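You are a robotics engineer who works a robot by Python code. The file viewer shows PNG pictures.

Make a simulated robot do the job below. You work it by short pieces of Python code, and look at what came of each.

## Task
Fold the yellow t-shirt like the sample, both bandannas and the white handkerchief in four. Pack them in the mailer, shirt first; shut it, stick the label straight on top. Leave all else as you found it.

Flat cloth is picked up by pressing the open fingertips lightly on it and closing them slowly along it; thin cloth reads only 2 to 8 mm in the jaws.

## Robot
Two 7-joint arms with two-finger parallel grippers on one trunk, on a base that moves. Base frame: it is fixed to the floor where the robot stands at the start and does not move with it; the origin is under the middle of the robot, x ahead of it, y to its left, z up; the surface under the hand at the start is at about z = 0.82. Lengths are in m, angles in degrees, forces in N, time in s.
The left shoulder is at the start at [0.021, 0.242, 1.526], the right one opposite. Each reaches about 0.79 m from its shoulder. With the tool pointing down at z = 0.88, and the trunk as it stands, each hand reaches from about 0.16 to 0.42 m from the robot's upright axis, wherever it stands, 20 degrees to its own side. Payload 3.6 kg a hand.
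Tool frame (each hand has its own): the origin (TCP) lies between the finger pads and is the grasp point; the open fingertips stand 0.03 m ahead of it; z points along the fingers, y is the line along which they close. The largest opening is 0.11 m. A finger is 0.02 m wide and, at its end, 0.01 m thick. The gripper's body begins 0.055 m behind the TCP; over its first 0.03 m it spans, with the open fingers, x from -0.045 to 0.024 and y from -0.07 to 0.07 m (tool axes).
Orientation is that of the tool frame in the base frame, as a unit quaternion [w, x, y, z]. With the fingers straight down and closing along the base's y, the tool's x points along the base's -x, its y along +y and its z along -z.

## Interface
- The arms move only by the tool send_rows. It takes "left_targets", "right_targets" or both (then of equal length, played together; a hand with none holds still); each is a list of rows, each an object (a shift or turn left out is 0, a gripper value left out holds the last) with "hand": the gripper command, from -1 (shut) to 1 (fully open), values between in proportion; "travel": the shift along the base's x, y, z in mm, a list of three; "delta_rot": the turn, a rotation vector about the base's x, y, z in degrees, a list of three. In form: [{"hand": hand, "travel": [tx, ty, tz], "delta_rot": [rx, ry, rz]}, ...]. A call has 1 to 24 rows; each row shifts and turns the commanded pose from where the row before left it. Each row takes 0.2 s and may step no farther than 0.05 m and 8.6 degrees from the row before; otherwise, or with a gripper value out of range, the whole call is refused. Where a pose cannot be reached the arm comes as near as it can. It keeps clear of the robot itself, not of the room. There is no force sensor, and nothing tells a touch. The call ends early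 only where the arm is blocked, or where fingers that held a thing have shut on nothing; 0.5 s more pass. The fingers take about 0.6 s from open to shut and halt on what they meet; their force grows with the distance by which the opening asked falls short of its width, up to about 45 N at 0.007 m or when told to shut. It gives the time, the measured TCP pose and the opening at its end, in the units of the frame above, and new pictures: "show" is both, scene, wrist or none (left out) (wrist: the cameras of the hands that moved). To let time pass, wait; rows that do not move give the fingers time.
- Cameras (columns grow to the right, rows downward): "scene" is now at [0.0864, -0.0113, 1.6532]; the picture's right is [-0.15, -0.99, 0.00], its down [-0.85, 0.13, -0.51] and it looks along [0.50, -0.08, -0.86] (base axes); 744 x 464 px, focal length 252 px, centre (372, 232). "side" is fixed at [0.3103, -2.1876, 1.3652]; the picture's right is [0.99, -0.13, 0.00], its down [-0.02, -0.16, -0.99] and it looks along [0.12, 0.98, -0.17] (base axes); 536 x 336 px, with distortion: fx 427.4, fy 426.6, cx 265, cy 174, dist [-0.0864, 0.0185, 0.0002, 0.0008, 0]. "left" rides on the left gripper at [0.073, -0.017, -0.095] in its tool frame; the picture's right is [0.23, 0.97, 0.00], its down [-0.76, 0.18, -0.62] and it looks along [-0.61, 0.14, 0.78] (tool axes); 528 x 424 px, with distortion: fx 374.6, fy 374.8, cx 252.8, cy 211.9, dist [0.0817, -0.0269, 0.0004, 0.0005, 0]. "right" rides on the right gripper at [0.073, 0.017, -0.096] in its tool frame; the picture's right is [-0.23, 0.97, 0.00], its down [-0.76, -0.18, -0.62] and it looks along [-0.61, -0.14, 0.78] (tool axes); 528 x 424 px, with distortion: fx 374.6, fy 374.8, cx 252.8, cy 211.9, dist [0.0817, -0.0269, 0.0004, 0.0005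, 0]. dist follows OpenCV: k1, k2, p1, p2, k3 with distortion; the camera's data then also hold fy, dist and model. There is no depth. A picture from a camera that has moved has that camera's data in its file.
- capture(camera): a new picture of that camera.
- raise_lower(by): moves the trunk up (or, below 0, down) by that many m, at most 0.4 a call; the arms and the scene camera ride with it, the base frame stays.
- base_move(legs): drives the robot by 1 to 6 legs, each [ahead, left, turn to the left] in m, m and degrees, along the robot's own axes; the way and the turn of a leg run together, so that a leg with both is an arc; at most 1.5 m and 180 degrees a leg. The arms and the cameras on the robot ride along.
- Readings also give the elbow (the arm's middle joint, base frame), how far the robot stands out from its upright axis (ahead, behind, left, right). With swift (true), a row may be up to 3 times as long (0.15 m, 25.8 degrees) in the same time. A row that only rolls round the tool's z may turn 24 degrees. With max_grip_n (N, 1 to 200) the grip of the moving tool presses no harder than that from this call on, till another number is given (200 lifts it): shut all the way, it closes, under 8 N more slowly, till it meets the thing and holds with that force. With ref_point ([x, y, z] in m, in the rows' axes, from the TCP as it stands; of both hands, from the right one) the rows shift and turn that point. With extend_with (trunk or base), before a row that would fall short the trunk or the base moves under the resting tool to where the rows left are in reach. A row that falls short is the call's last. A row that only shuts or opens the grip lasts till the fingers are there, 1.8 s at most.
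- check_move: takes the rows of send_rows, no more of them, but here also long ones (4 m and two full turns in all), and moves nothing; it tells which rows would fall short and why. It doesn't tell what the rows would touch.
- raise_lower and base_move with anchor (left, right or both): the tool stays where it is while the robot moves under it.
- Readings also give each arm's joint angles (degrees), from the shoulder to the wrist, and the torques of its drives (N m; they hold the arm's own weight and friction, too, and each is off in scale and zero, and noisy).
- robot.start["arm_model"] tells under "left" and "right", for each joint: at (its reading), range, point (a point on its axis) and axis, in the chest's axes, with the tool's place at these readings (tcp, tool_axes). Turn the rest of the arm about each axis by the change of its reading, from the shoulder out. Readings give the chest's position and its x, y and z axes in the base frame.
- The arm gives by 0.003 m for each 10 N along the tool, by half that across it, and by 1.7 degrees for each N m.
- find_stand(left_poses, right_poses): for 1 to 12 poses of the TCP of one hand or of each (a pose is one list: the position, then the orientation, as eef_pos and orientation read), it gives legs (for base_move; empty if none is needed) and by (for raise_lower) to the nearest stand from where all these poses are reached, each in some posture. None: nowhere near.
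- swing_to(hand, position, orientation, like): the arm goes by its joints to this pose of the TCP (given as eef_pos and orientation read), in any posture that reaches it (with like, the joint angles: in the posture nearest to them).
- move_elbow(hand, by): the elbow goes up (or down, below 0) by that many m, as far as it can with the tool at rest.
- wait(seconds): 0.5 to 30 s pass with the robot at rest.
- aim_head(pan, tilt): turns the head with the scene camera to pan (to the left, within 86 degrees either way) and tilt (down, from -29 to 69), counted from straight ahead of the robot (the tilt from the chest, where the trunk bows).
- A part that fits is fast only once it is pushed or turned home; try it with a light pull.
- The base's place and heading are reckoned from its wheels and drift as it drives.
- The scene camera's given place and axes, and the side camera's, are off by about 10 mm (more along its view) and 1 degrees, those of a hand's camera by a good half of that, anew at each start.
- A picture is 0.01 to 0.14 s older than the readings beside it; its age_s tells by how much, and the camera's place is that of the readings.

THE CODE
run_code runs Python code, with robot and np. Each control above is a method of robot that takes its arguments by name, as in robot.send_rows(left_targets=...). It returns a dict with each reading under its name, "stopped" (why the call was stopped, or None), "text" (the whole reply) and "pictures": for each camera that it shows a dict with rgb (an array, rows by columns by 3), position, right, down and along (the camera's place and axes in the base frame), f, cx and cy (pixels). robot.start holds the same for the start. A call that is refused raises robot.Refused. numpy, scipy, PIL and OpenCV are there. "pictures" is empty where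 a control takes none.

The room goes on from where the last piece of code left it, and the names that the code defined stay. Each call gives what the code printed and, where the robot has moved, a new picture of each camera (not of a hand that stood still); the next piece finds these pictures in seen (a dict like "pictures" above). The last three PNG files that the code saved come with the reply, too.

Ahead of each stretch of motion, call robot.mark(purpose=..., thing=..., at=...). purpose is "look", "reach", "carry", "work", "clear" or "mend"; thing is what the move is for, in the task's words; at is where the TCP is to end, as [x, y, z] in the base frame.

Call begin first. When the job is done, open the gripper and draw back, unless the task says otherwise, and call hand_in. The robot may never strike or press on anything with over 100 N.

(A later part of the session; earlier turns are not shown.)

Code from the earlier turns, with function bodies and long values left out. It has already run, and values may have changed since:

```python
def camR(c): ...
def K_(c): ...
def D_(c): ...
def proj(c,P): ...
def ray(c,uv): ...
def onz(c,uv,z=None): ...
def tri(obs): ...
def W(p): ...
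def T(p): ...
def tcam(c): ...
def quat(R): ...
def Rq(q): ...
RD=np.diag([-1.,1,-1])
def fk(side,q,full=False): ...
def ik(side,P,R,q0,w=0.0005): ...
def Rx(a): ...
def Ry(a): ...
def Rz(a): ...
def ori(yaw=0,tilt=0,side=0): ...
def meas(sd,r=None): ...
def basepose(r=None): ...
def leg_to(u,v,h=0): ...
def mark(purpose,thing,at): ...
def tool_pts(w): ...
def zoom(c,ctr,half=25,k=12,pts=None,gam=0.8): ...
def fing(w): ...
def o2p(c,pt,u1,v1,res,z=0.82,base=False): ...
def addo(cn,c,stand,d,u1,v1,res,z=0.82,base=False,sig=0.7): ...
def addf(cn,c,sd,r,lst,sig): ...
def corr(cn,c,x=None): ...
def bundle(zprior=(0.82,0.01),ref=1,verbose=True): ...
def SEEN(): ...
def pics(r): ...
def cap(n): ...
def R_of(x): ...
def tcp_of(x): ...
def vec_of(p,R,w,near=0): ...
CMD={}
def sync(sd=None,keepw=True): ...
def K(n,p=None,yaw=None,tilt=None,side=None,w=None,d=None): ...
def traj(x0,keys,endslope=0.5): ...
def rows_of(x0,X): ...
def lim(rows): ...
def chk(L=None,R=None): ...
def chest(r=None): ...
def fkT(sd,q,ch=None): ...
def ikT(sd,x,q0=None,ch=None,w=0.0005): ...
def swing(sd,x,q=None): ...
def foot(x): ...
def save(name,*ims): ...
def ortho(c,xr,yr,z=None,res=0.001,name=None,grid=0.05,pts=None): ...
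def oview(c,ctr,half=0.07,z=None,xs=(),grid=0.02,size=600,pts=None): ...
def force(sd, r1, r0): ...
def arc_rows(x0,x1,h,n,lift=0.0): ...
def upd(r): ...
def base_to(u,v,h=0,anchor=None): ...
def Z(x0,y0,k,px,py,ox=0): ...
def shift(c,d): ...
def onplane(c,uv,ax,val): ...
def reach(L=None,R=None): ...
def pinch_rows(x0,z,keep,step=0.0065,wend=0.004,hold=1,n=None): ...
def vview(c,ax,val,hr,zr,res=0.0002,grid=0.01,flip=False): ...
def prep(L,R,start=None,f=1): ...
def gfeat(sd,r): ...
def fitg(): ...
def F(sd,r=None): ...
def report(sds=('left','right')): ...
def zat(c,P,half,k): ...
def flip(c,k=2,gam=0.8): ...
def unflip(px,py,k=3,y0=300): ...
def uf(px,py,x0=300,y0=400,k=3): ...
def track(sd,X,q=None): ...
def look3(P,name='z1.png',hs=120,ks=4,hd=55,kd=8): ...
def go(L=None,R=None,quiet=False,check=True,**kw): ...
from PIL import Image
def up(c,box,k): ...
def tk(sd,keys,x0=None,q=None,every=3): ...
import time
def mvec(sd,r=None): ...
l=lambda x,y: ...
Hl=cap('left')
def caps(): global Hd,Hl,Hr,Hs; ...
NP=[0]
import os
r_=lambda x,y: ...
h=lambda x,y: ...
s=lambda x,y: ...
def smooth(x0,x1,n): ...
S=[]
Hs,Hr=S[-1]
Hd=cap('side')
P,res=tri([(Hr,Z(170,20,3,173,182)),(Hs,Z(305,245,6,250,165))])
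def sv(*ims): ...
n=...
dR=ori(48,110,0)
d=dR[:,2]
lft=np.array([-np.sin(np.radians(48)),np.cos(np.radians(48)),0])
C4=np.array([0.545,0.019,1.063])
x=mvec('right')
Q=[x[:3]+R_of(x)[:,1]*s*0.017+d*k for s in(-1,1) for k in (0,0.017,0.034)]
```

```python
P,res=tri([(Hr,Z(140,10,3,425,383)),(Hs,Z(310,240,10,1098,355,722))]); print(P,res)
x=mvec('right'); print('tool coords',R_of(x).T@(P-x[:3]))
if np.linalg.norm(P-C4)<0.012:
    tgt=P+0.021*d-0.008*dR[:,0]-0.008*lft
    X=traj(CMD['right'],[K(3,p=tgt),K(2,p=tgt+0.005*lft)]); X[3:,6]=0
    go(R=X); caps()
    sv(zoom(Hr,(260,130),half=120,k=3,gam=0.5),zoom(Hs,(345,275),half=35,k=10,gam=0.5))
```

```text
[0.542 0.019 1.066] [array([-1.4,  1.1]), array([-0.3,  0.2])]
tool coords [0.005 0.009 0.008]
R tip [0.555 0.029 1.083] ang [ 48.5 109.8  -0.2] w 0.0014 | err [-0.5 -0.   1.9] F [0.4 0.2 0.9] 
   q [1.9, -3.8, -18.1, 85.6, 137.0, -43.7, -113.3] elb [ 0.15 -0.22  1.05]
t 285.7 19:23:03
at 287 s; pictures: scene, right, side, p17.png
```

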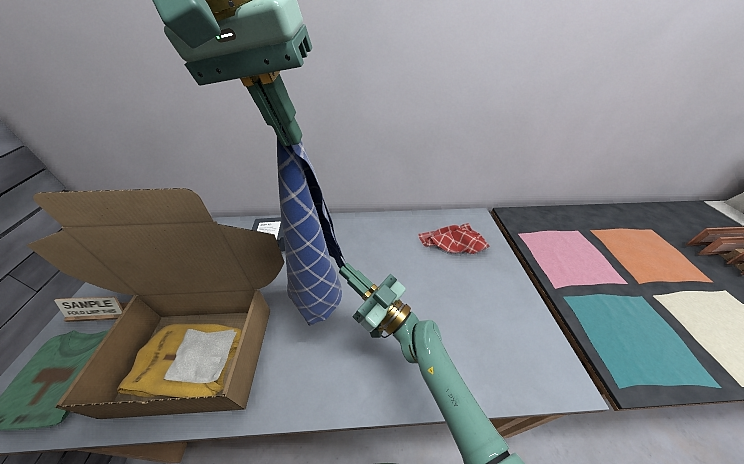

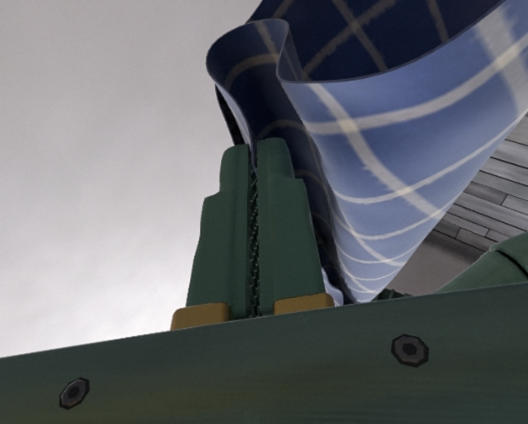

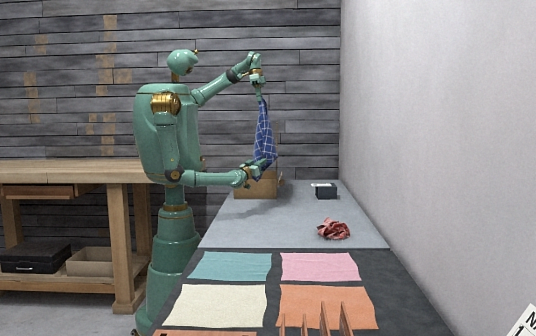

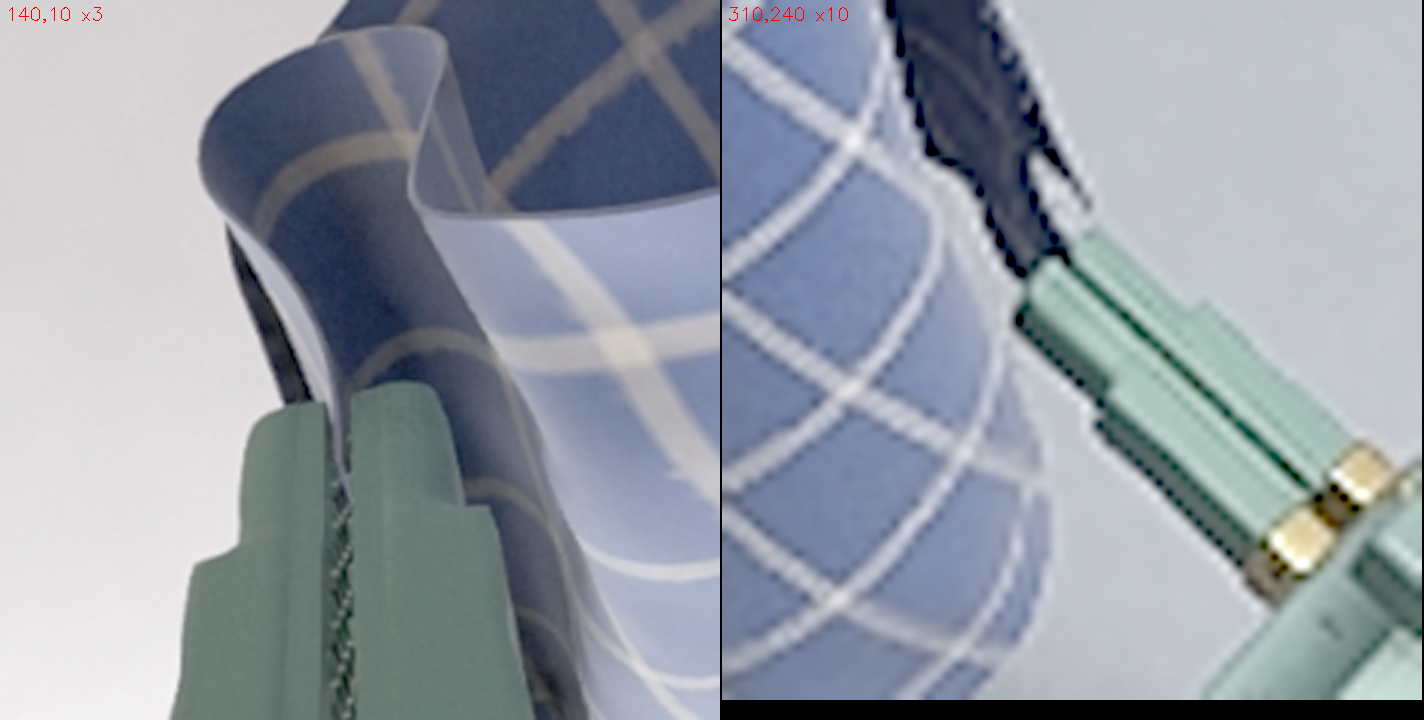

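```python
def angs(R):
    M=R@RD.T
    yaw=np.degrees(np.arctan2(M[1,0],M[0,0])); tilt=np.degrees(np.arcsin(M[2,0])); side=np.degrees(np.arctan2(M[2,1],M[2,2]))
    return np.array([yaw,tilt,side])
print(angs(ori(30,20,-10)))
def fwd(phi,yaw,tilt,side): return angs(Ry(-phi)@ori(yaw,tilt,side))
print(fwd(20,85,25,0),fwd(35,85,25,0))
def Kx(n,p,a,w=None): return K(n,p=p,yaw=a[0],tilt=a[1],side=a[2],w=w)
aL=(-12,8,-35); aR=fwd(20,80,25,0)
L=[K(7,p=(0.48,0.045,1.31),yaw=-10,tilt=10,side=-25),Kx(7,(0.41,0.005,1.165),aL)]
R=[K(7,p=(0.49,-0.17,1.14),yaw=62,tilt=68,side=-8),Kx(7,(0.41,-0.285,1.165),aR)]
XL,oL=tk('left',L); XR,oR=tk('right',R)
print(np.linalg.norm(XL[:,:3]-XR[:,:3],axis=1)); print(reach(XL,XR))
L2=[Kx(10,(0.66,0.005,0.95),(-12,15,-30)),Kx(10,(0.44,0.005,0.835),(-12,5,-35))]
R2=[Kx(10,(0.66,-0.285,0.95),fwd(25,80,25,0)),Kx(10,(0.44,-0.285,0.835),fwd(30,80,20,0))]
tk('left',L2,XL[-1],oL[-1,:7],5);tk('right',R2,XR[-1],oR[-1,:7],5);
```

```text
[ 30.  20. -10.]
[ 94.453  25.097 -22.101] [101.135  23.048 -38.386]
l [0.513 0.062 1.351] [ -9.  10. -16.] q [122.  33. -93. 101. 146. -96.  88.] err [0. 0.] elb [0.36 0.38 1.5 ] wr [0.49 0.13 1.56]
l [0.488 0.049 1.322] [-10.  10. -23.] q [116.  38. -90. 110. 140. -86.  87.] err [0. 0.] elb [0.36 0.41 1.47] wr [0.47 0.14 1.52]
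l [0.46  0.034 1.273] [-11.  10. -28.] q [108.  41. -89. 119. 130. -75.  87.] err [0. 0.] elb [0.37 0.42 1.44] wr [0.45 0.14 1.46]
l [0.426 0.014 1.199] [-12.   9. -33.] q [ 97.  42. -92. 127. 113. -64.  88.] err [0. 0.] elb [0.37 0.42 1.39] wr [0.42 0.14 1.38]
l [0.41  0.005 1.165] [-12.   8. -35.] q [ 92.  41. -94. 129. 105. -60.  89.] err [0. 0.] elb [0.37 0.42 1.36] wr [0.41 0.13 1.34]
r [ 0.533 -0.048  1.105] [53. 95. -3.] q [  5.  29. -33. 110. 119. -13. -85.] err [0.003 0.   ] elb [ 0.16 -0.38  1.09] wr [ 0.39 -0.22  1.09]
r [ 0.501 -0.145  1.134] [59. 74. -7.] q [ -0.  51. -18. 129.  82. -34. -20.] err [0. 0.] elb [ 0.14 -0.48  1.16] wr [ 0.37 -0.31  1.19]
r [ 0.466 -0.211  1.149] [ 69.  55. -12.] q [ -3.  75.  -9. 135.  94. -43. -13.] err [0. 0.] elb [ 0.14 -0.55  1.28] wr [ 0.36 -0.36  1.27]
r [ 0.427 -0.262  1.16 ] [ 83.  36. -19.] q [-23.  76.  23. 140. 105. -69. -16.] err [0. 0.] elb [ 0.12 -0.55  1.3 ] wr [ 0.34 -0.37  1.33]
r [ 0.41  -0.285  1.165] [ 90.  27. -22.] q [-24.  71.  30. 143. 109. -85. -17.] err [0.172 0.185] elb [ 0.1  -0.55  1.27] wr [ 0.33 -0.38  1.35]
[0.285 0.277 0.27  0.267 0.268 0.271 0.274 0.275 0.274 0.274 0.275 0.279 0.284 0.29 ]
right hand would fall short: row 8, 9, 10, 11, 12, 13, 14 (row 8: joint 3, 5 at its end (1 is at the shoulder); short by 0.005 m and 1.0 degrees; another posture of the arm reaches the last pose; with extend_with the robot looks for a place from which the rows are in reach)
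l [0.551 0.005 1.063] [-12.  12. -32.] q [ 79.  31. -94.  95. 106. -57.  59.] err [0. 0.] elb [0.39 0.37 1.3 ] wr [0.54 0.13 1.24]
l [0.66  0.005 0.95 ] [-12.  15. -30.] q [ 66.  11. -86.  46. 115. -58.  23.] err [0. 0.] elb [0.4  0.27 1.23] wr [0.63 0.12 1.13]
l [0.564 0.005 0.881] [-12.  11. -32.] q [ 58.  19. -92.  64. 106. -47.  30.] err [0. 0.] elb [0.37 0.31 1.19] wr [0.55 0.13 1.06]
l [0.44  0.005 0.835] [-12.   5. -35.] q [ 51.  26. -98.  81.  92. -38.  43.] err [0. 0.] elb [0.34 0.35 1.17] wr [0.45 0.13 1.01]
r [ 0.551 -0.285  1.063] [ 91.  27. -25.] q [ 18.  52. -16. 112.  92. -85. -34.] err [0. 0.] elb [ 0.2  -0.49  1.18] wr [ 0.46 -0.38  1.24]
r [ 0.66  -0.285  0.95 ] [ 92.  27. -28.] q [ 31.  31. -22.  72.  80. -72. -63.] err [0. 0.] elb [ 0.27 -0.4   1.14] wr [ 0.56 -0.38  1.12]
r [ 0.564 -0.285  0.881] [ 92.  25. -30.] q [  8.  35. -18.  87.  70. -58. -65.] err [0. 0.] elb [ 0.18 -0.42  1.11] wr [ 0.46 -0.37  1.05]
r [ 0.44  -0.285  0.835] [ 92.  22. -32.] q [-17.  35. -12. 101.  57. -44. -67.] err [0. 0.] elb [ 0.06 -0.42  1.11] wr [ 0.33 -0.36  1.01]
at 287 s; pictures: scene, side
```

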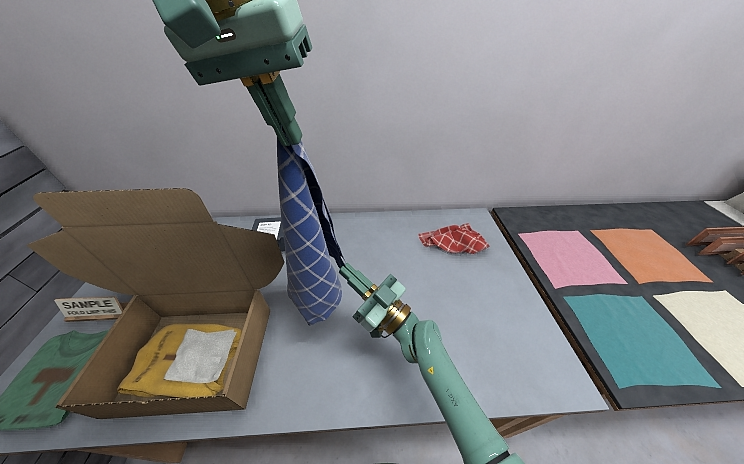

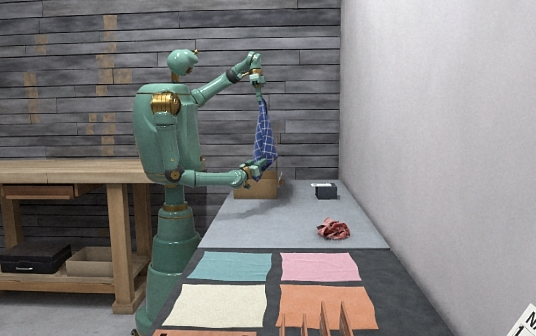

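```python
aL=(-12,8,-35); aR=fwd(8,80,25,0)
for mid in [((0.50,-0.07,1.09),68,92),((0.52,-0.08,1.09),70,85),((0.54,-0.08,1.08),72,80)]:
    L=[K(5,p=(0.51,0.06,1.33),yaw=-10,tilt=10,side=-20),K(5,p=(0.47,0.04,1.26),side=-28),Kx(5,(0.44,0.015,1.165),aL)]
    R=[K(5,p=mid[0],yaw=mid[1],tilt=mid[2]),K(5,p=(0.475,-0.195,1.13),yaw=76,tilt=55,side=-4),Kx(5,(0.44,-0.275,1.165),aR)]
    XL=traj(CMD['left'],L); XR,oR=tk('right',R)
    print(np.linalg.norm(XL[:,:3]-XR[:,:3],axis=1)); print(reach(XL,XR))
```

```text
r [ 0.522 -0.024  1.085] [ 60. 101.   0.] q [  3.  18. -25.  98. 135. -41. -93.] err [0. 0.] elb [ 0.15 -0.33  1.06] wr [ 0.41 -0.21  1.04]
r [ 0.494 -0.094  1.095] [70. 86. -0.] q [  8.  42. -29. 109. 133. -42. -72.] err [0. 0.] elb [ 0.17 -0.45  1.13] wr [ 0.42 -0.3   1.11]
r [ 0.48  -0.173  1.122] [75. 62. -3.] q [ 20.  67. -35. 121. 120. -45. -42.] err [0. 0.] elb [ 0.18 -0.53  1.24] wr [ 0.42 -0.36  1.22]
r [ 0.46  -0.233  1.146] [80. 42. -6.] q [ 32.  78. -36. 127. 118. -65. -23.] err [0. 0.] elb [ 0.18 -0.55  1.31] wr [ 0.41 -0.37  1.31]
r [ 0.44  -0.275  1.165] [84. 26. -9.] q [ 40.  82. -36. 131. 120. -83. -13.] err [0. 0.] elb [ 0.18 -0.55  1.33] wr [ 0.4  -0.37  1.36]
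[0.289 0.283 0.279 0.276 0.273 0.27  0.267 0.266 0.267 0.269 0.27  0.273 0.277 0.284 0.29 ]
every row is in reach
r [ 0.537 -0.031  1.085] [62. 97.  0.] q [  8.  23. -29.  98. 132. -38. -86.] err [0. 0.] elb [ 0.18 -0.35  1.08] wr [ 0.43 -0.22  1.06]
r [ 0.511 -0.103  1.095] [72. 79. -0.] q [ 17.  47. -35. 108. 128. -42. -63.] err [0. 0.] elb [ 0.2  -0.46  1.15] wr [ 0.44 -0.31  1.14]
r [ 0.483 -0.175  1.122] [75. 61. -3.] q [ 24.  68. -38. 120. 120. -46. -41.] err [0. 0.] elb [ 0.19 -0.53  1.25] wr [ 0.42 -0.36  1.23]
r [ 0.459 -0.233  1.146] [79. 42. -6.] q [ 34.  79. -38. 127. 118. -63. -24.] err [0. 0.] elb [ 0.18 -0.55  1.31] wr [ 0.41 -0.37  1.31]
r [ 0.44  -0.275  1.165] [84. 26. -9.] q [ 42.  82. -38. 131. 120. -83. -13.] err [0. 0.] elb [ 0.18 -0.55  1.33] wr [ 0.4  -0.37  1.36]
[0.289 0.285 0.282 0.28  0.278 0.275 0.272 0.269 0.268 0.269 0.27  0.272 0.277 0.284 0.29 ]
every row is in reach
r [ 0.548 -0.031  1.08 ] [64. 93.  0.] q [ 13.  25. -32.  96. 130. -38. -82.] err [0. 0.] elb [ 0.2  -0.37  1.09] wr [ 0.45 -0.23  1.07]
r [ 0.531 -0.103  1.084] [73. 75. -0.] q [ 23.  46. -39. 103. 126. -46. -58.] err [0. 0.] elb [ 0.22 -0.46  1.16] wr [ 0.47 -0.31  1.14]
r [ 0.487 -0.175  1.12 ] [75. 60. -3.] q [ 26.  68. -40. 119. 120. -46. -41.] err [0. 0.] elb [ 0.19 -0.53  1.25] wr [ 0.43 -0.36  1.23]
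r [ 0.458 -0.233  1.147] [79. 42. -6.] q [ 34.  80. -39. 127. 118. -62. -25.] err [0. 0.] elb [ 0.18 -0.55  1.31] wr [ 0.41 -0.37  1.31]
r [ 0.44  -0.275  1.165] [84. 26. -9.] q [ 43.  82. -39. 131. 120. -83. -13.] err [0. 0.] elb [ 0.18 -0.55  1.33] wr [ 0.4  -0.37  1.36]
[0.291 0.288 0.287 0.287 0.288 0.286 0.28  0.273 0.269 0.269 0.27  0.272 0.277 0.284 0.29 ]
stretched 15 -> 17
every row is in reach
at 287 s; pictures: scene, side
```

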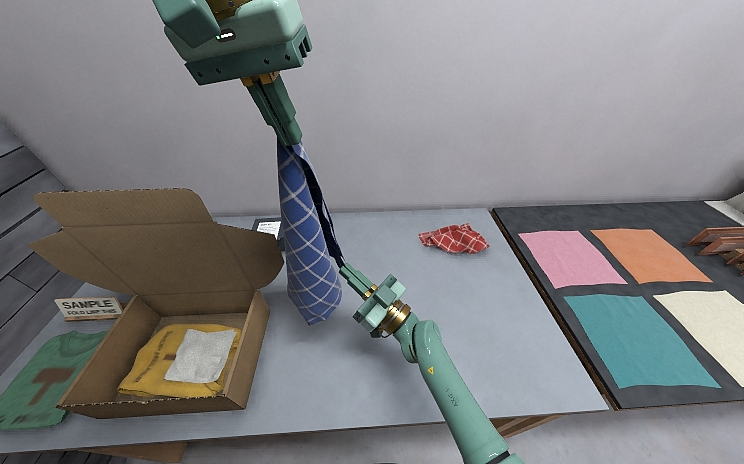

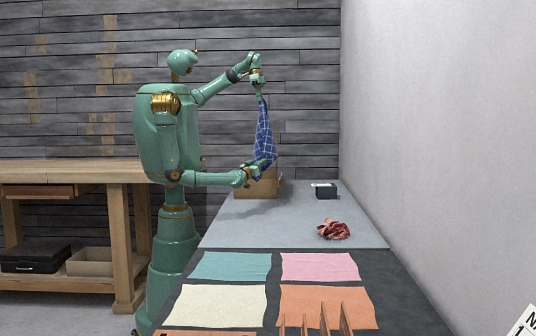

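```python
R=[K(5,p=(0.52,-0.08,1.09),yaw=70,tilt=85),K(5,p=(0.475,-0.195,1.135),yaw=76,tilt=55,side=-4),Kx(5,(0.44,-0.272,1.17),aR)]
L=[K(5,p=(0.51,0.06,1.33),yaw=-10,tilt=10,side=-20),K(5,p=(0.47,0.04,1.26),side=-28),Kx(5,(0.44,0.013,1.165),aL)]
mark('work','blue bandanna',(0.44,-0.13,1.19))
go(L,R); time.sleep(1.5); caps()
P=np.array([0.44,-0.13,1.02])
sv(zat(Hs,P,130,4),zat(Hd,P,50,9))
```

```text
L tip [0.439 0.013 1.166] ang [-12.    7.6 -34.8] w 0.0018 | err [-0.7  0.4  0.6] F [ 0.8 -2.1 -1.3] 
   q [90.7, 41.6, -92.7, 123.4, 110.5, -61.5, 81.9] elb [0.37 0.42 1.36]
R tip [ 0.44  -0.273  1.171] ang [83.8 26.2 -8.4] w 0.0014 | err [-0.4 -0.8  0.7] F [ 0.4  0.8 -0.5] 
   q [44.8, 81.6, -39.6, 131.2, 120.8, -83.9, -12.1] elb [ 0.18 -0.55  1.33]
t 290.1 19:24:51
at 292 s; pictures: scene, right, left, side, p18.png
```

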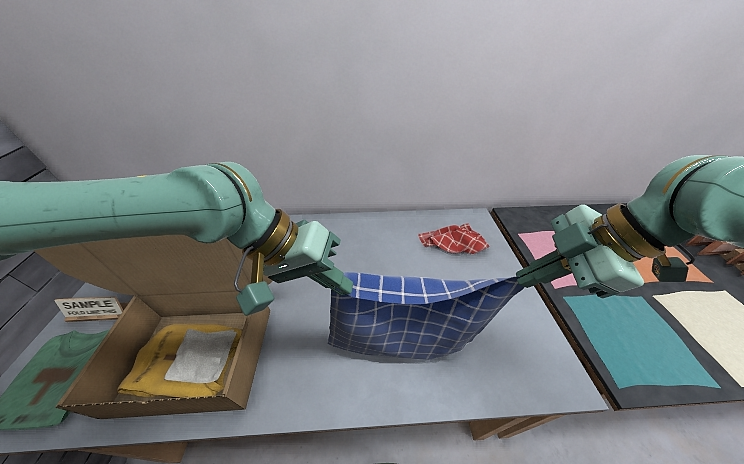

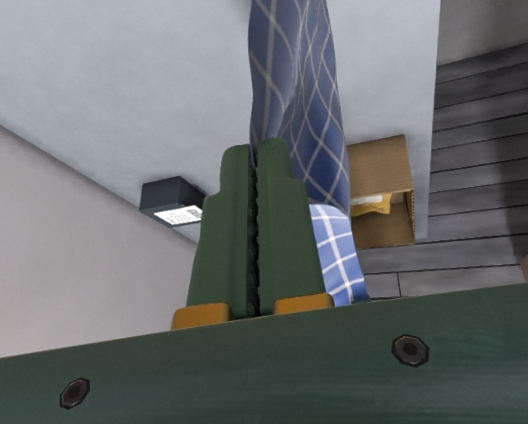

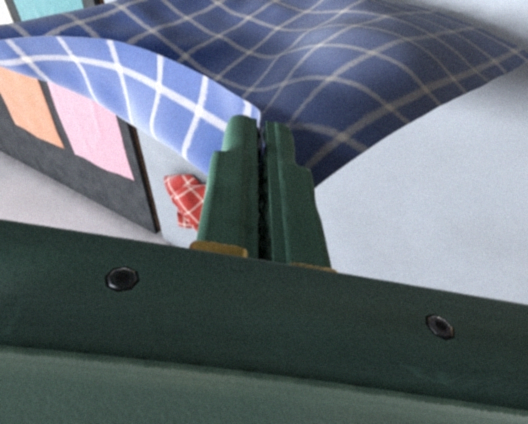

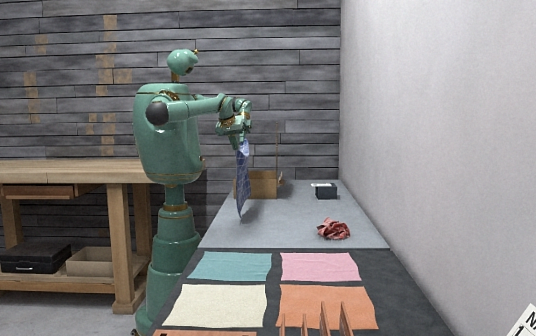

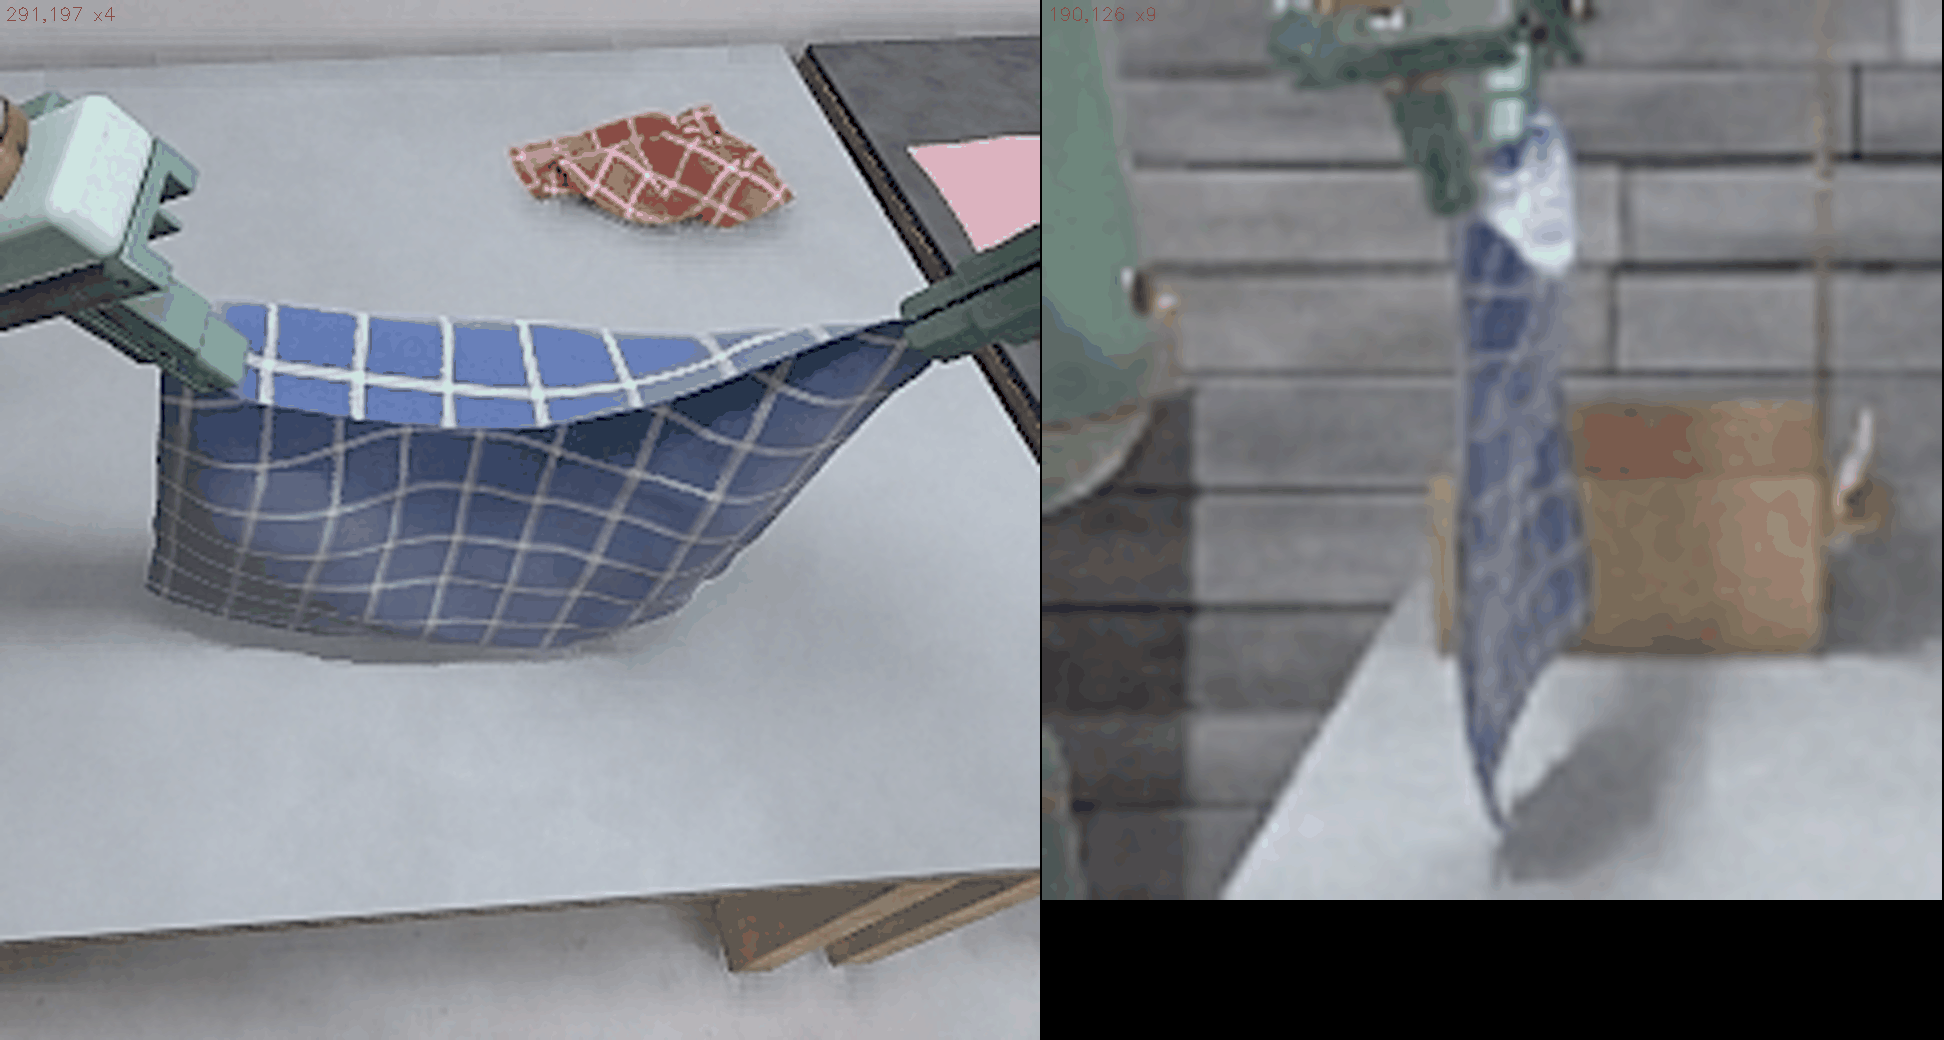

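```python
vl,vr=-0.018,-0.311
pts=[(3,0.462,1.152),(3,0.535,1.085),(3,0.605,1.01),(4,0.665,0.945)]
L=[Kx(n,(u,vl,z),(-12,8+2*i,-33+2*i)) for i,(n,u,z) in enumerate(pts)]
R=[Kx(n,(u,vr,z+0.006),fwd(10+4*i,80,25,0)) for i,(n,u,z) in enumerate(pts)]
XL,_=tk('left',L);XR,_=tk('right',R)
go(XL,XR); caps()
ortho(Hs,(0.38,0.76),(-0.40,0.08),z=0.82,res=0.0006,name='o1.png',grid=0.02)
sv(zat(Hd,(0.58,-0.16,0.88),40,12))
```

```text
l [ 0.462 -0.018  1.152] [-12.   8. -33.] q [ 90.  34. -94. 116. 108. -62.  83.] err [0. 0.] elb [0.4  0.39 1.35] wr [0.46 0.1  1.33]
l [ 0.535 -0.018  1.085] [-12.  10. -31.] q [ 82.  28. -94.  98. 107. -60.  68.] err [0. 0.] elb [0.4  0.36 1.31] wr [0.53 0.1  1.27]
l [ 0.605 -0.018  1.01 ] [-12.  12. -29.] q [ 74.  19. -92.  73. 108. -58.  49.] err [0. 0.] elb [0.41 0.31 1.27] wr [0.59 0.09 1.2 ]
l [ 0.655 -0.018  0.956] [-12.  14. -27.] q [ 68.   7. -88.  46. 112. -58.  30.] err [0. 0.] elb [0.41 0.25 1.24] wr [0.63 0.09 1.15]
l [ 0.665 -0.018  0.945] [-12.  14. -27.] q [ 67.   3. -86.  37. 113. -59.  24.] err [0. 0.] elb [0.4  0.23 1.23] wr [0.64 0.09 1.14]
r [ 0.462 -0.311  1.158] [ 85.  26. -11.] q [ 42.  85. -40. 124. 121. -78. -25.] err [0. 0.] elb [ 0.17 -0.56  1.34] wr [ 0.41 -0.4   1.35]
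r [ 0.535 -0.311  1.091] [ 87.  27. -15.] q [ 40.  70. -43. 109. 108. -75. -32.] err [0. 0.] elb [ 0.21 -0.53  1.28] wr [ 0.47 -0.4   1.28]
r [ 0.605 -0.311  1.016] [ 89.  27. -20.] q [ 39.  55. -45.  89.  99. -70. -47.] err [0. 0.] elb [ 0.25 -0.49  1.22] wr [ 0.53 -0.4   1.2 ]
r [ 0.655 -0.311  0.962] [ 90.  27. -24.] q [ 41.  44. -44.  70.  96. -64. -62.] err [0. 0.] elb [ 0.29 -0.45  1.19] wr [ 0.57 -0.4   1.14]
r [ 0.665 -0.311  0.951] [ 91.  27. -24.] q [ 42.  41. -44.  65.  95. -63. -66.] err [0. 0.] elb [ 0.29 -0.44  1.19] wr [ 0.58 -0.4   1.13]
L tip [ 0.664 -0.019  0.946] ang [-12.2  13.6 -27. ] w 0.0018 | err [-0.5 -0.6  0.6] F [ 0.4 -0.7  0.8] 
   q [66.7, 3.1, -85.0, 36.9, 112.9, -60.3, 24.1] elb [0.4  0.23 1.23]
R tip [ 0.664 -0.311  0.952] ang [ 90.6  26.8 -24.2] w 0.0014 | err [-1.3  0.   0.8] F [-0.3  0.4  0.6] 
   q [41.7, 41.5, -44.4, 66.0, 95.6, -62.6, -65.2] elb [ 0.29 -0.44  1.19]
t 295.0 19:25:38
at 295 s; pictures: scene, right, left, side, o1.png, p19.png
```

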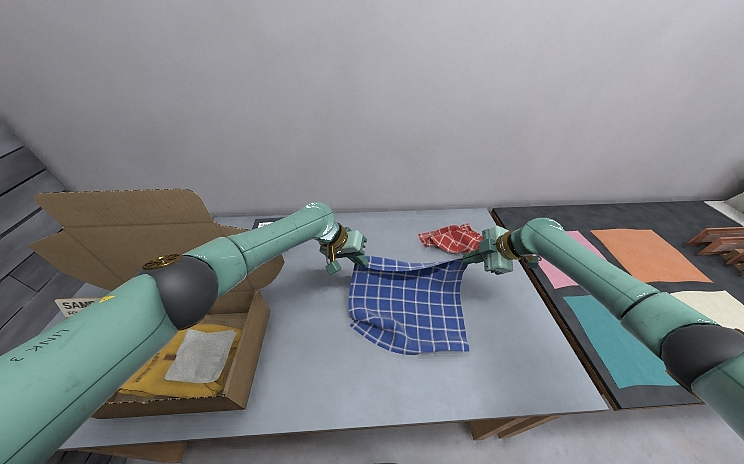

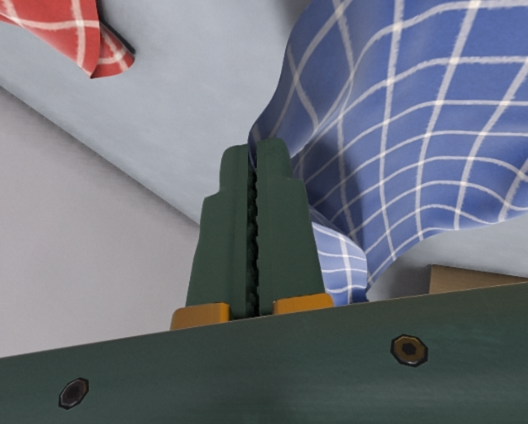

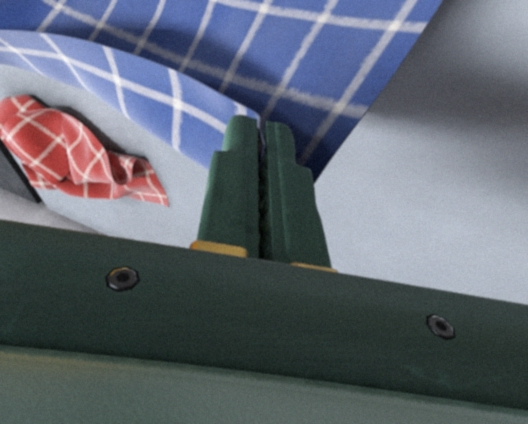

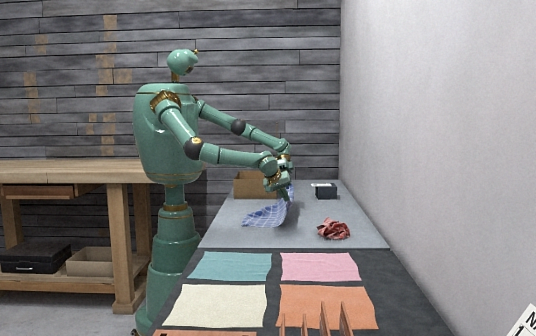

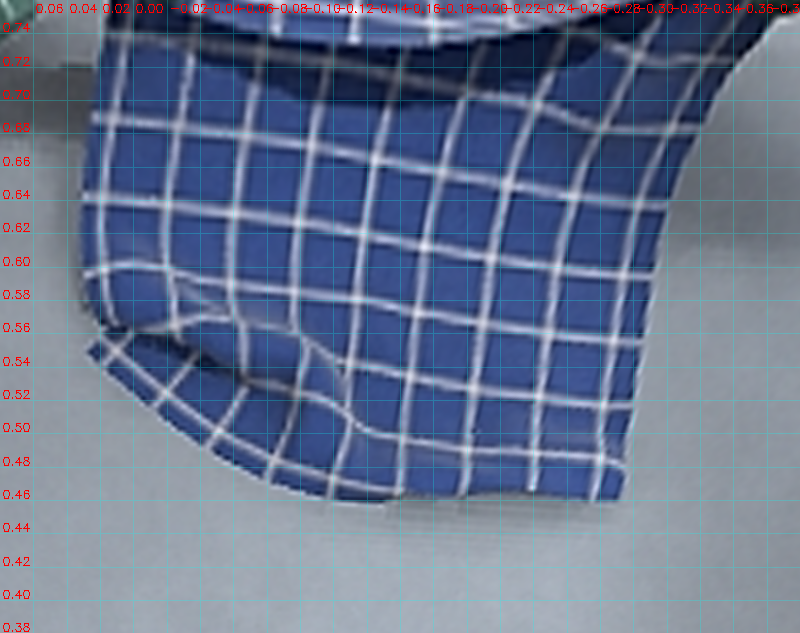

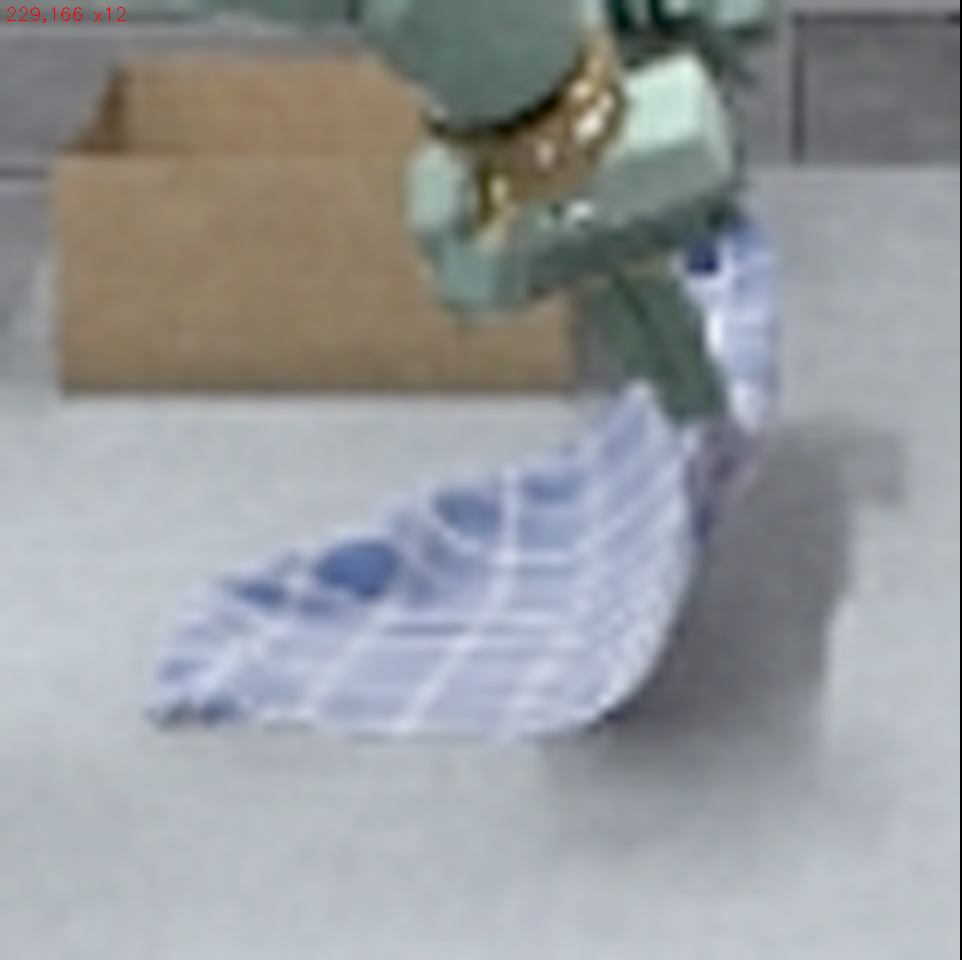

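```python
vl,vr=-0.003,-0.296
pts=[(3,0.60,1.04,0.02),(3,0.50,1.15,0.035),(2,0.425,1.182,0.04),(2,0.50,1.150,0.04),(2,0.575,1.105,0.04),(2,0.635,1.045,0.04),(3,0.68,0.985,0.035)]
tl=[10,4,0,0,4,8,12]; ph=[16,10,8,10,14,18,20]
L=[Kx(n,(u,vl,z-dz),(-12,tl[i],-33)) for i,(n,u,z,dz) in enumerate(pts)]
R=[Kx(n,(u,vr,z),fwd(ph[i],80,25,0)) for i,(n,u,z,dz) in enumerate(pts)]
XL,_=tk('left',L,every=2);XR,_=tk('right',R,every=2)
print(np.linalg.norm(XL[:,:3]-XR[:,:3],axis=1))
mark('mend','blue bandanna',(0.68,-0.15,1.0))
go(XL,XR); caps()
ortho(Hs,(0.38,0.76),(-0.40,0.08),z=0.82,res=0.0006,name='o2.png',grid=0.02)
sv(zat(Hd,(0.58,-0.16,0.88),40,12))
```

```text
l [ 0.626 -0.006  0.991] [-12.  12. -32.] q [ 69.  17. -87.  63. 113. -61.  37.] err [0. 0.] elb [0.4  0.3  1.25] wr [0.61 0.11 1.17]
l [ 0.57  -0.003  1.053] [-12.   8. -33.] q [ 76.  27. -90.  85. 113. -63.  54.] err [0. 0.] elb [0.4  0.35 1.28] wr [0.57 0.12 1.24]
l [ 0.5   -0.003  1.115] [-12.   4. -33.] q [ 84.  33. -92. 104. 115. -66.  71.] err [0. 0.] elb [0.4  0.38 1.32] wr [0.51 0.12 1.3 ]
l [ 0.425 -0.003  1.142] [-12.   0. -33.] q [ 88.  36. -93. 119. 114. -65.  85.] err [0. 0.] elb [0.39 0.4  1.35] wr [0.45 0.11 1.33]
l [ 0.5   -0.003  1.11 ] [-12.   0. -33.] q [ 83.  31. -91. 100. 120. -68.  70.] err [0. 0.] elb [0.4  0.37 1.32] wr [0.52 0.11 1.29]
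l [ 0.575 -0.003  1.065] [-12.   4. -33.] q [ 77.  24. -89.  80. 120. -68.  54.] err [0. 0.] elb [0.41 0.34 1.29] wr [0.59 0.12 1.25]
l [ 0.635 -0.003  1.005] [-12.   8. -33.] q [ 71.  15. -85.  56. 121. -67.  35.] err [0. 0.] elb [0.41 0.29 1.26] wr [0.63 0.12 1.19]
l [ 0.67  -0.003  0.963] [-12.  11. -33.] q [ 67.   3. -80.  30. 124. -68.  16.] err [0. 0.] elb [0.41 0.22 1.24] wr [0.66 0.12 1.14]
l [ 0.68  -0.003  0.95 ] [-12.  12. -33.] q [ 67.  -6. -76.  11. 126. -69.   4.] err [1.061 1.004] elb [0.4  0.18 1.24] wr [0.66 0.12 1.13]
r [ 0.626 -0.299  1.006] [ 89.  27. -20.] q [ 42.  50. -46.  84.  97. -70. -48.] err [0. 0.] elb [ 0.27 -0.47  1.21] wr [ 0.55 -0.39  1.19]
r [ 0.57  -0.296  1.078] [ 87.  27. -15.] q [ 45.  62. -47. 102. 106. -78. -32.] err [0. 0.] elb [ 0.25 -0.51  1.26] wr [ 0.51 -0.39  1.27]
r [ 0.5   -0.296  1.15 ] [ 85.  26. -11.] q [ 49.  75. -45. 118. 118. -84. -21.] err [0. 0.] elb [ 0.21 -0.54  1.31] wr [ 0.45 -0.39  1.34]
r [ 0.425 -0.296  1.182] [84. 26. -9.] q [ 49.  90. -44. 132. 125. -79. -20.] err [0. 0.] elb [ 0.15 -0.56  1.37] wr [ 0.38 -0.39  1.38]
r [ 0.5   -0.296  1.15 ] [ 85.  26. -11.] q [ 50.  75. -47. 118. 118. -84. -21.] err [0. 0.] elb [ 0.21 -0.54  1.31] wr [ 0.45 -0.39  1.34]
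r [ 0.575 -0.296  1.105] [ 87.  27. -15.] q [ 50.  63. -48. 102. 109. -81. -30.] err [0. 0.] elb [ 0.25 -0.51  1.27] wr [ 0.51 -0.39  1.29]
r [ 0.635 -0.296  1.045] [ 89.  27. -20.] q [ 48.  52. -48.  85. 101. -74. -44.] err [0. 0.] elb [ 0.28 -0.48  1.23] wr [ 0.56 -0.39  1.23]
r [ 0.67  -0.296  1.   ] [ 90.  27. -22.] q [ 48.  43. -48.  71.  98. -69. -55.] err [0. 0.] elb [ 0.31 -0.45  1.21] wr [ 0.59 -0.39  1.18]
r [ 0.68  -0.296  0.985] [ 90.  27. -22.] q [ 48.  40. -48.  65.  97. -68. -59.] err [0. 0.] elb [ 0.31 -0.43  1.21] wr [ 0.6  -0.39  1.17]
[0.293 0.293 0.294 0.294 0.295 0.295 0.295 0.296 0.296 0.296 0.296 0.296 0.296 0.296 0.296 0.295 0.295]
stretched 17 -> 19
Traceback (most recent call last):
  File "code131", line 9, in <module>
    go(XL,XR); caps()
    ~~^^^^^^^
  File "code96", line 7, in go
    if 'every row is in reach' not in t: raise RuntimeError('NOT MOVED: '+t)
                                         ^^^^^^^^^^^^^^^^^^^^^^^^^^^^^^^^^^^
RuntimeError: NOT MOVED: left hand would fall short: row 19 (row 19: the arm is stretched; short by 0.004 m and 0.0 degrees; the last pose is in reach with the trunk moved by -0.1 m; with extend_with the robot looks for a place from which the rows are in reach)
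at 295 s; pictures: scene, side
```

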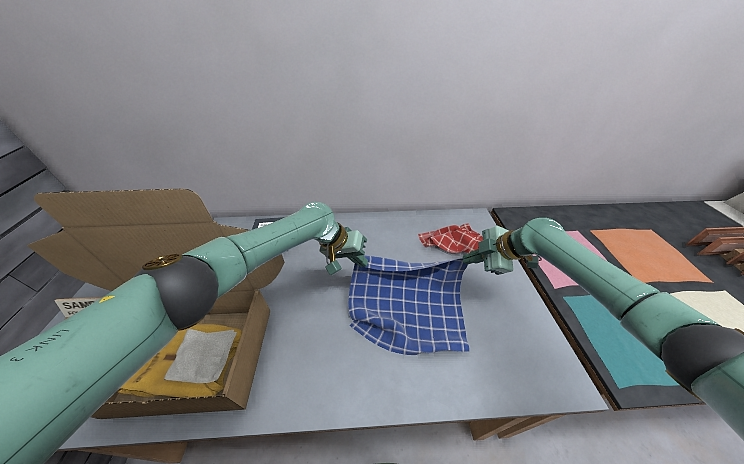

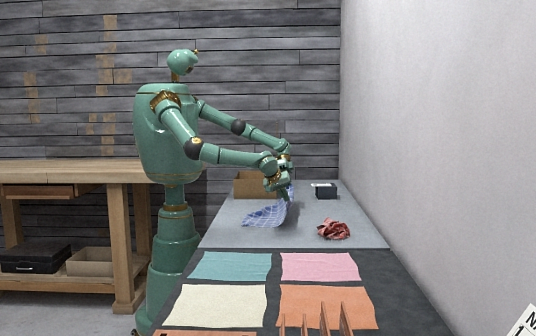

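```python
vl,vr=-0.018,-0.311
pts=[(3,0.60,1.04,0.02),(3,0.50,1.15,0.035),(2,0.42,1.182,0.04),(2,0.495,1.150,0.04),(2,0.57,1.105,0.04),(2,0.63,1.045,0.04),(3,0.675,0.985,0.035)]
tl=[10,4,0,2,7,12,17]; ph=[16,10,8,10,14,18,20]; sl=[-28,-30,-33,-31,-28,-27,-27]
L=[Kx(n,(u,vl,z-dz),(-12,tl[i],sl[i])) for i,(n,u,z,dz) in enumerate(pts)]
R=[Kx(n,(u,vr,z),fwd(ph[i],80,25,0)) for i,(n,u,z,dz) in enumerate(pts)]
mark('mend','blue bandanna',(0.675,-0.16,1.0))
go(L,R); caps()
ortho(Hs,(0.38,0.76),(-0.40,0.08),z=0.82,res=0.0006,name='o2.png',grid=0.02)
sv(zat(Hd,(0.58,-0.16,0.88),40,12))
```

```text
stretched 17 -> 19
L tip [ 0.674 -0.018  0.951] ang [-12.2  16.6 -26.9] w 0.0018 | err [-0.7  0.   0.9] F [ 0.1 -0.8  1.1] 
   q [66.6, 4.2, -84.1, 38.8, 109.9, -57.6, 23.6] elb [0.4  0.23 1.23]
R tip [ 0.675 -0.311  0.985] ang [ 89.6  26.9 -21.7] w 0.0014 | err [-0.3  0.4  0.1] F [ 0.6  0.9 -0.2] 
   q [46.4, 41.4, -44.2, 65.8, 97.9, -70.3, -60.0] elb [ 0.31 -0.44  1.2 ]
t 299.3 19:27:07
at 300 s; pictures: scene, right, left, side, o2.png, p20.png
```

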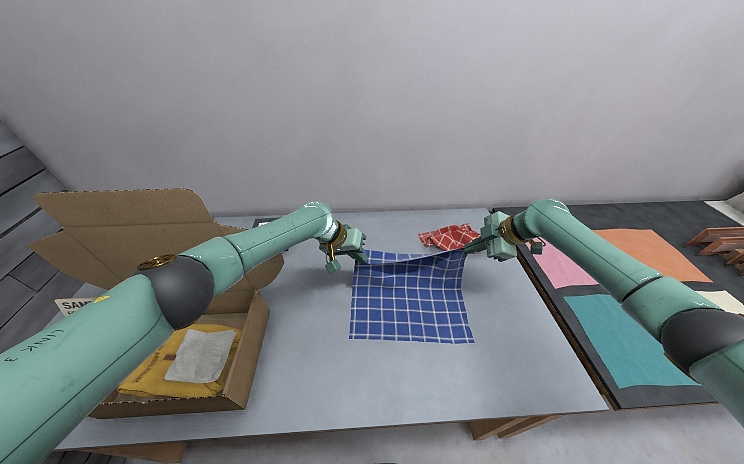

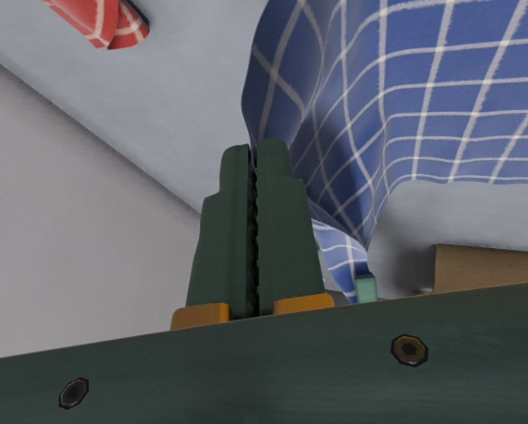

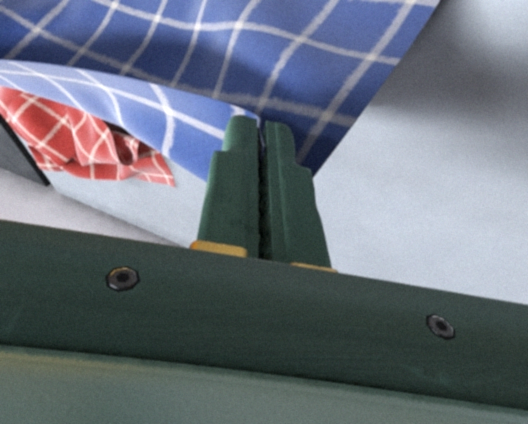

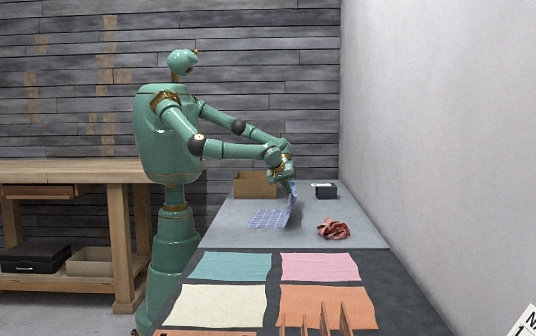

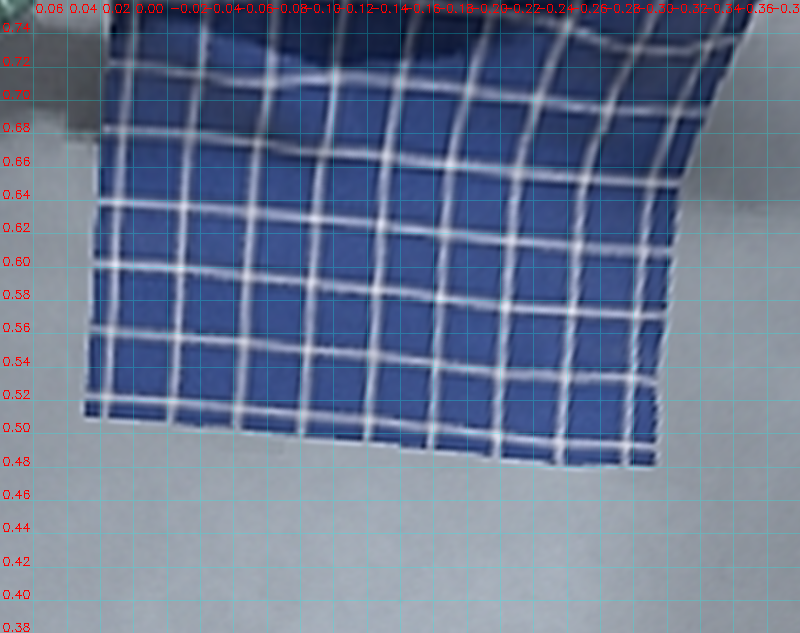

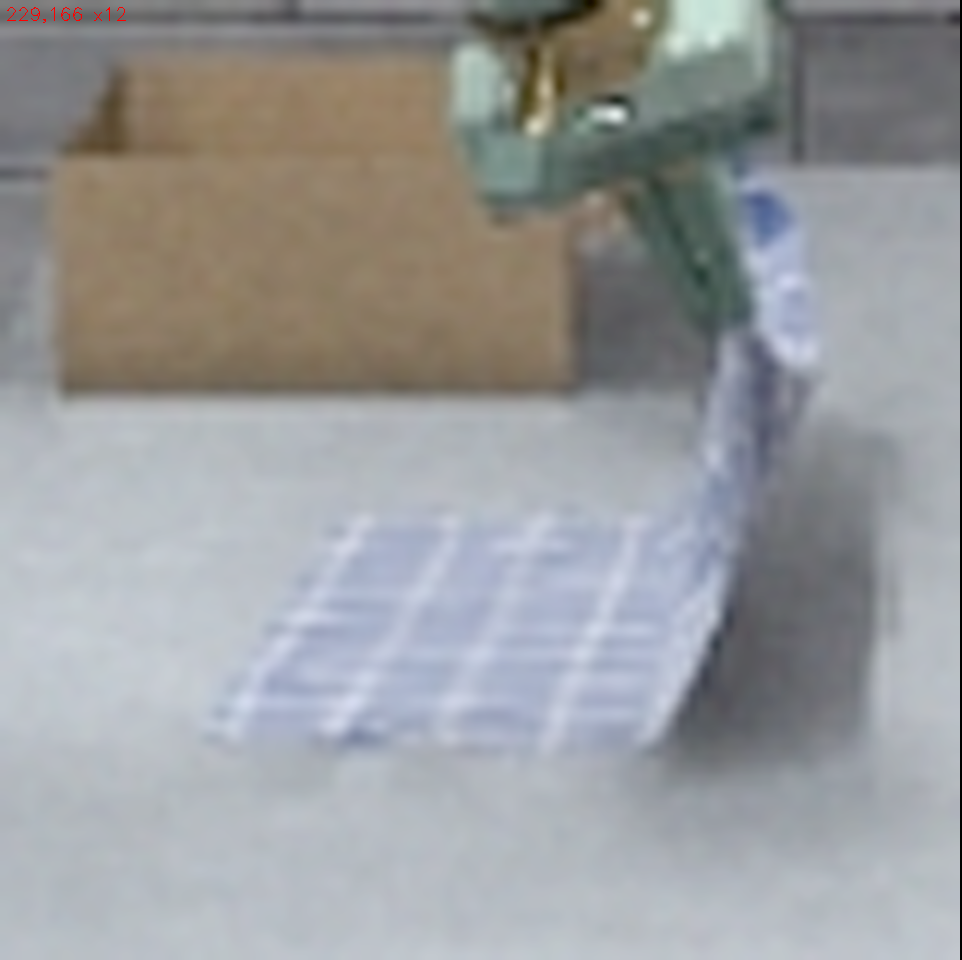

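```python
mark('work','blue bandanna',(0.51,-0.15,0.87))
L=[Kx(3,(0.62,-0.012,0.937),(-12,10,-32)),Kx(3,(0.555,-0.005,0.892),(-13,4,-38)),Kx(3,(0.524,-0.002,0.858),(-13,0,-42))]
R=[Kx(3,(0.605,-0.306,0.956),fwd(25,80,25,0)),Kx(3,(0.535,-0.301,0.90),fwd(32,80,22,0)),Kx(3,(0.506,-0.299,0.860),fwd(38,80,18,0))]
XL,_=tk('left',L);XR,_=tk('right',R)
go(XL,XR); caps()
ortho(Hs,(0.42,0.76),(-0.40,0.10),z=0.82,res=0.0005,name='o3.png',grid=0.02)
sv(zoom(Hl,(264,130),half=130,k=3,gam=0.6),zoom(Hr,(264,130),half=130,k=3,gam=0.6))
sv(zat(Hd,(0.58,-0.16,0.85),35,12))
```

```text
l [ 0.62  -0.012  0.937] [-12.  10. -32.] q [ 63.  12. -85.  52. 113. -60.  29.] err [0. 0.] elb [0.39 0.27 1.22] wr [0.61 0.11 1.12]
l [ 0.555 -0.005  0.892] [-13.   4. -38.] q [ 55.  16. -84.  57. 117. -59.  25.] err [0. 0.] elb [0.37 0.3  1.18] wr [0.57 0.13 1.06]
l [ 0.524 -0.002  0.858] [-13.  -0. -42.] q [ 50.  15. -81.  52. 122. -61.  18.] err [0. 0.] elb [0.35 0.29 1.16] wr [0.56 0.14 1.02]
r [ 0.605 -0.306  0.956] [ 92.  27. -28.] q [ 30.  52. -42.  86.  89. -55. -58.] err [0. 0.] elb [ 0.23 -0.48  1.19] wr [ 0.51 -0.4   1.13]
r [ 0.535 -0.301  0.9  ] [ 94.  24. -35.] q [ 10.  54. -38.  97.  66. -36. -54.] err [0. 0.] elb [ 0.17 -0.49  1.17] wr [ 0.41 -0.38  1.07]
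r [ 0.506 -0.299  0.86 ] [ 94.  20. -40.] q [ -2.  48. -30.  96.  45. -28. -51.] err [0. 0.] elb [ 0.13 -0.47  1.14] wr [ 0.37 -0.37  1.02]
L tip [ 0.523 -0.002  0.859] ang [-13.3  -0.2 -41.8] w 0.0018 | err [-0.8  0.1  0.7] F [ 0.1 -0.   1.3] 
   q [50.3, 15.4, -81.6, 53.1, 122.3, -60.9, 18.9] elb [0.35 0.29 1.16]
R tip [ 0.505 -0.299  0.861] ang [ 93.5  20.4 -40.1] w 0.0014 | err [-0.5 -0.   1.2] F [ 1.4  0.9 -0.7] 
   q [-1.1, 49.4, -33.0, 96.8, 43.8, -27.5, -47.6] elb [ 0.13 -0.47  1.15]
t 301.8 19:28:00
at 302 s; pictures: scene, right, left, side, o3.png, p21.png, p22.png
```

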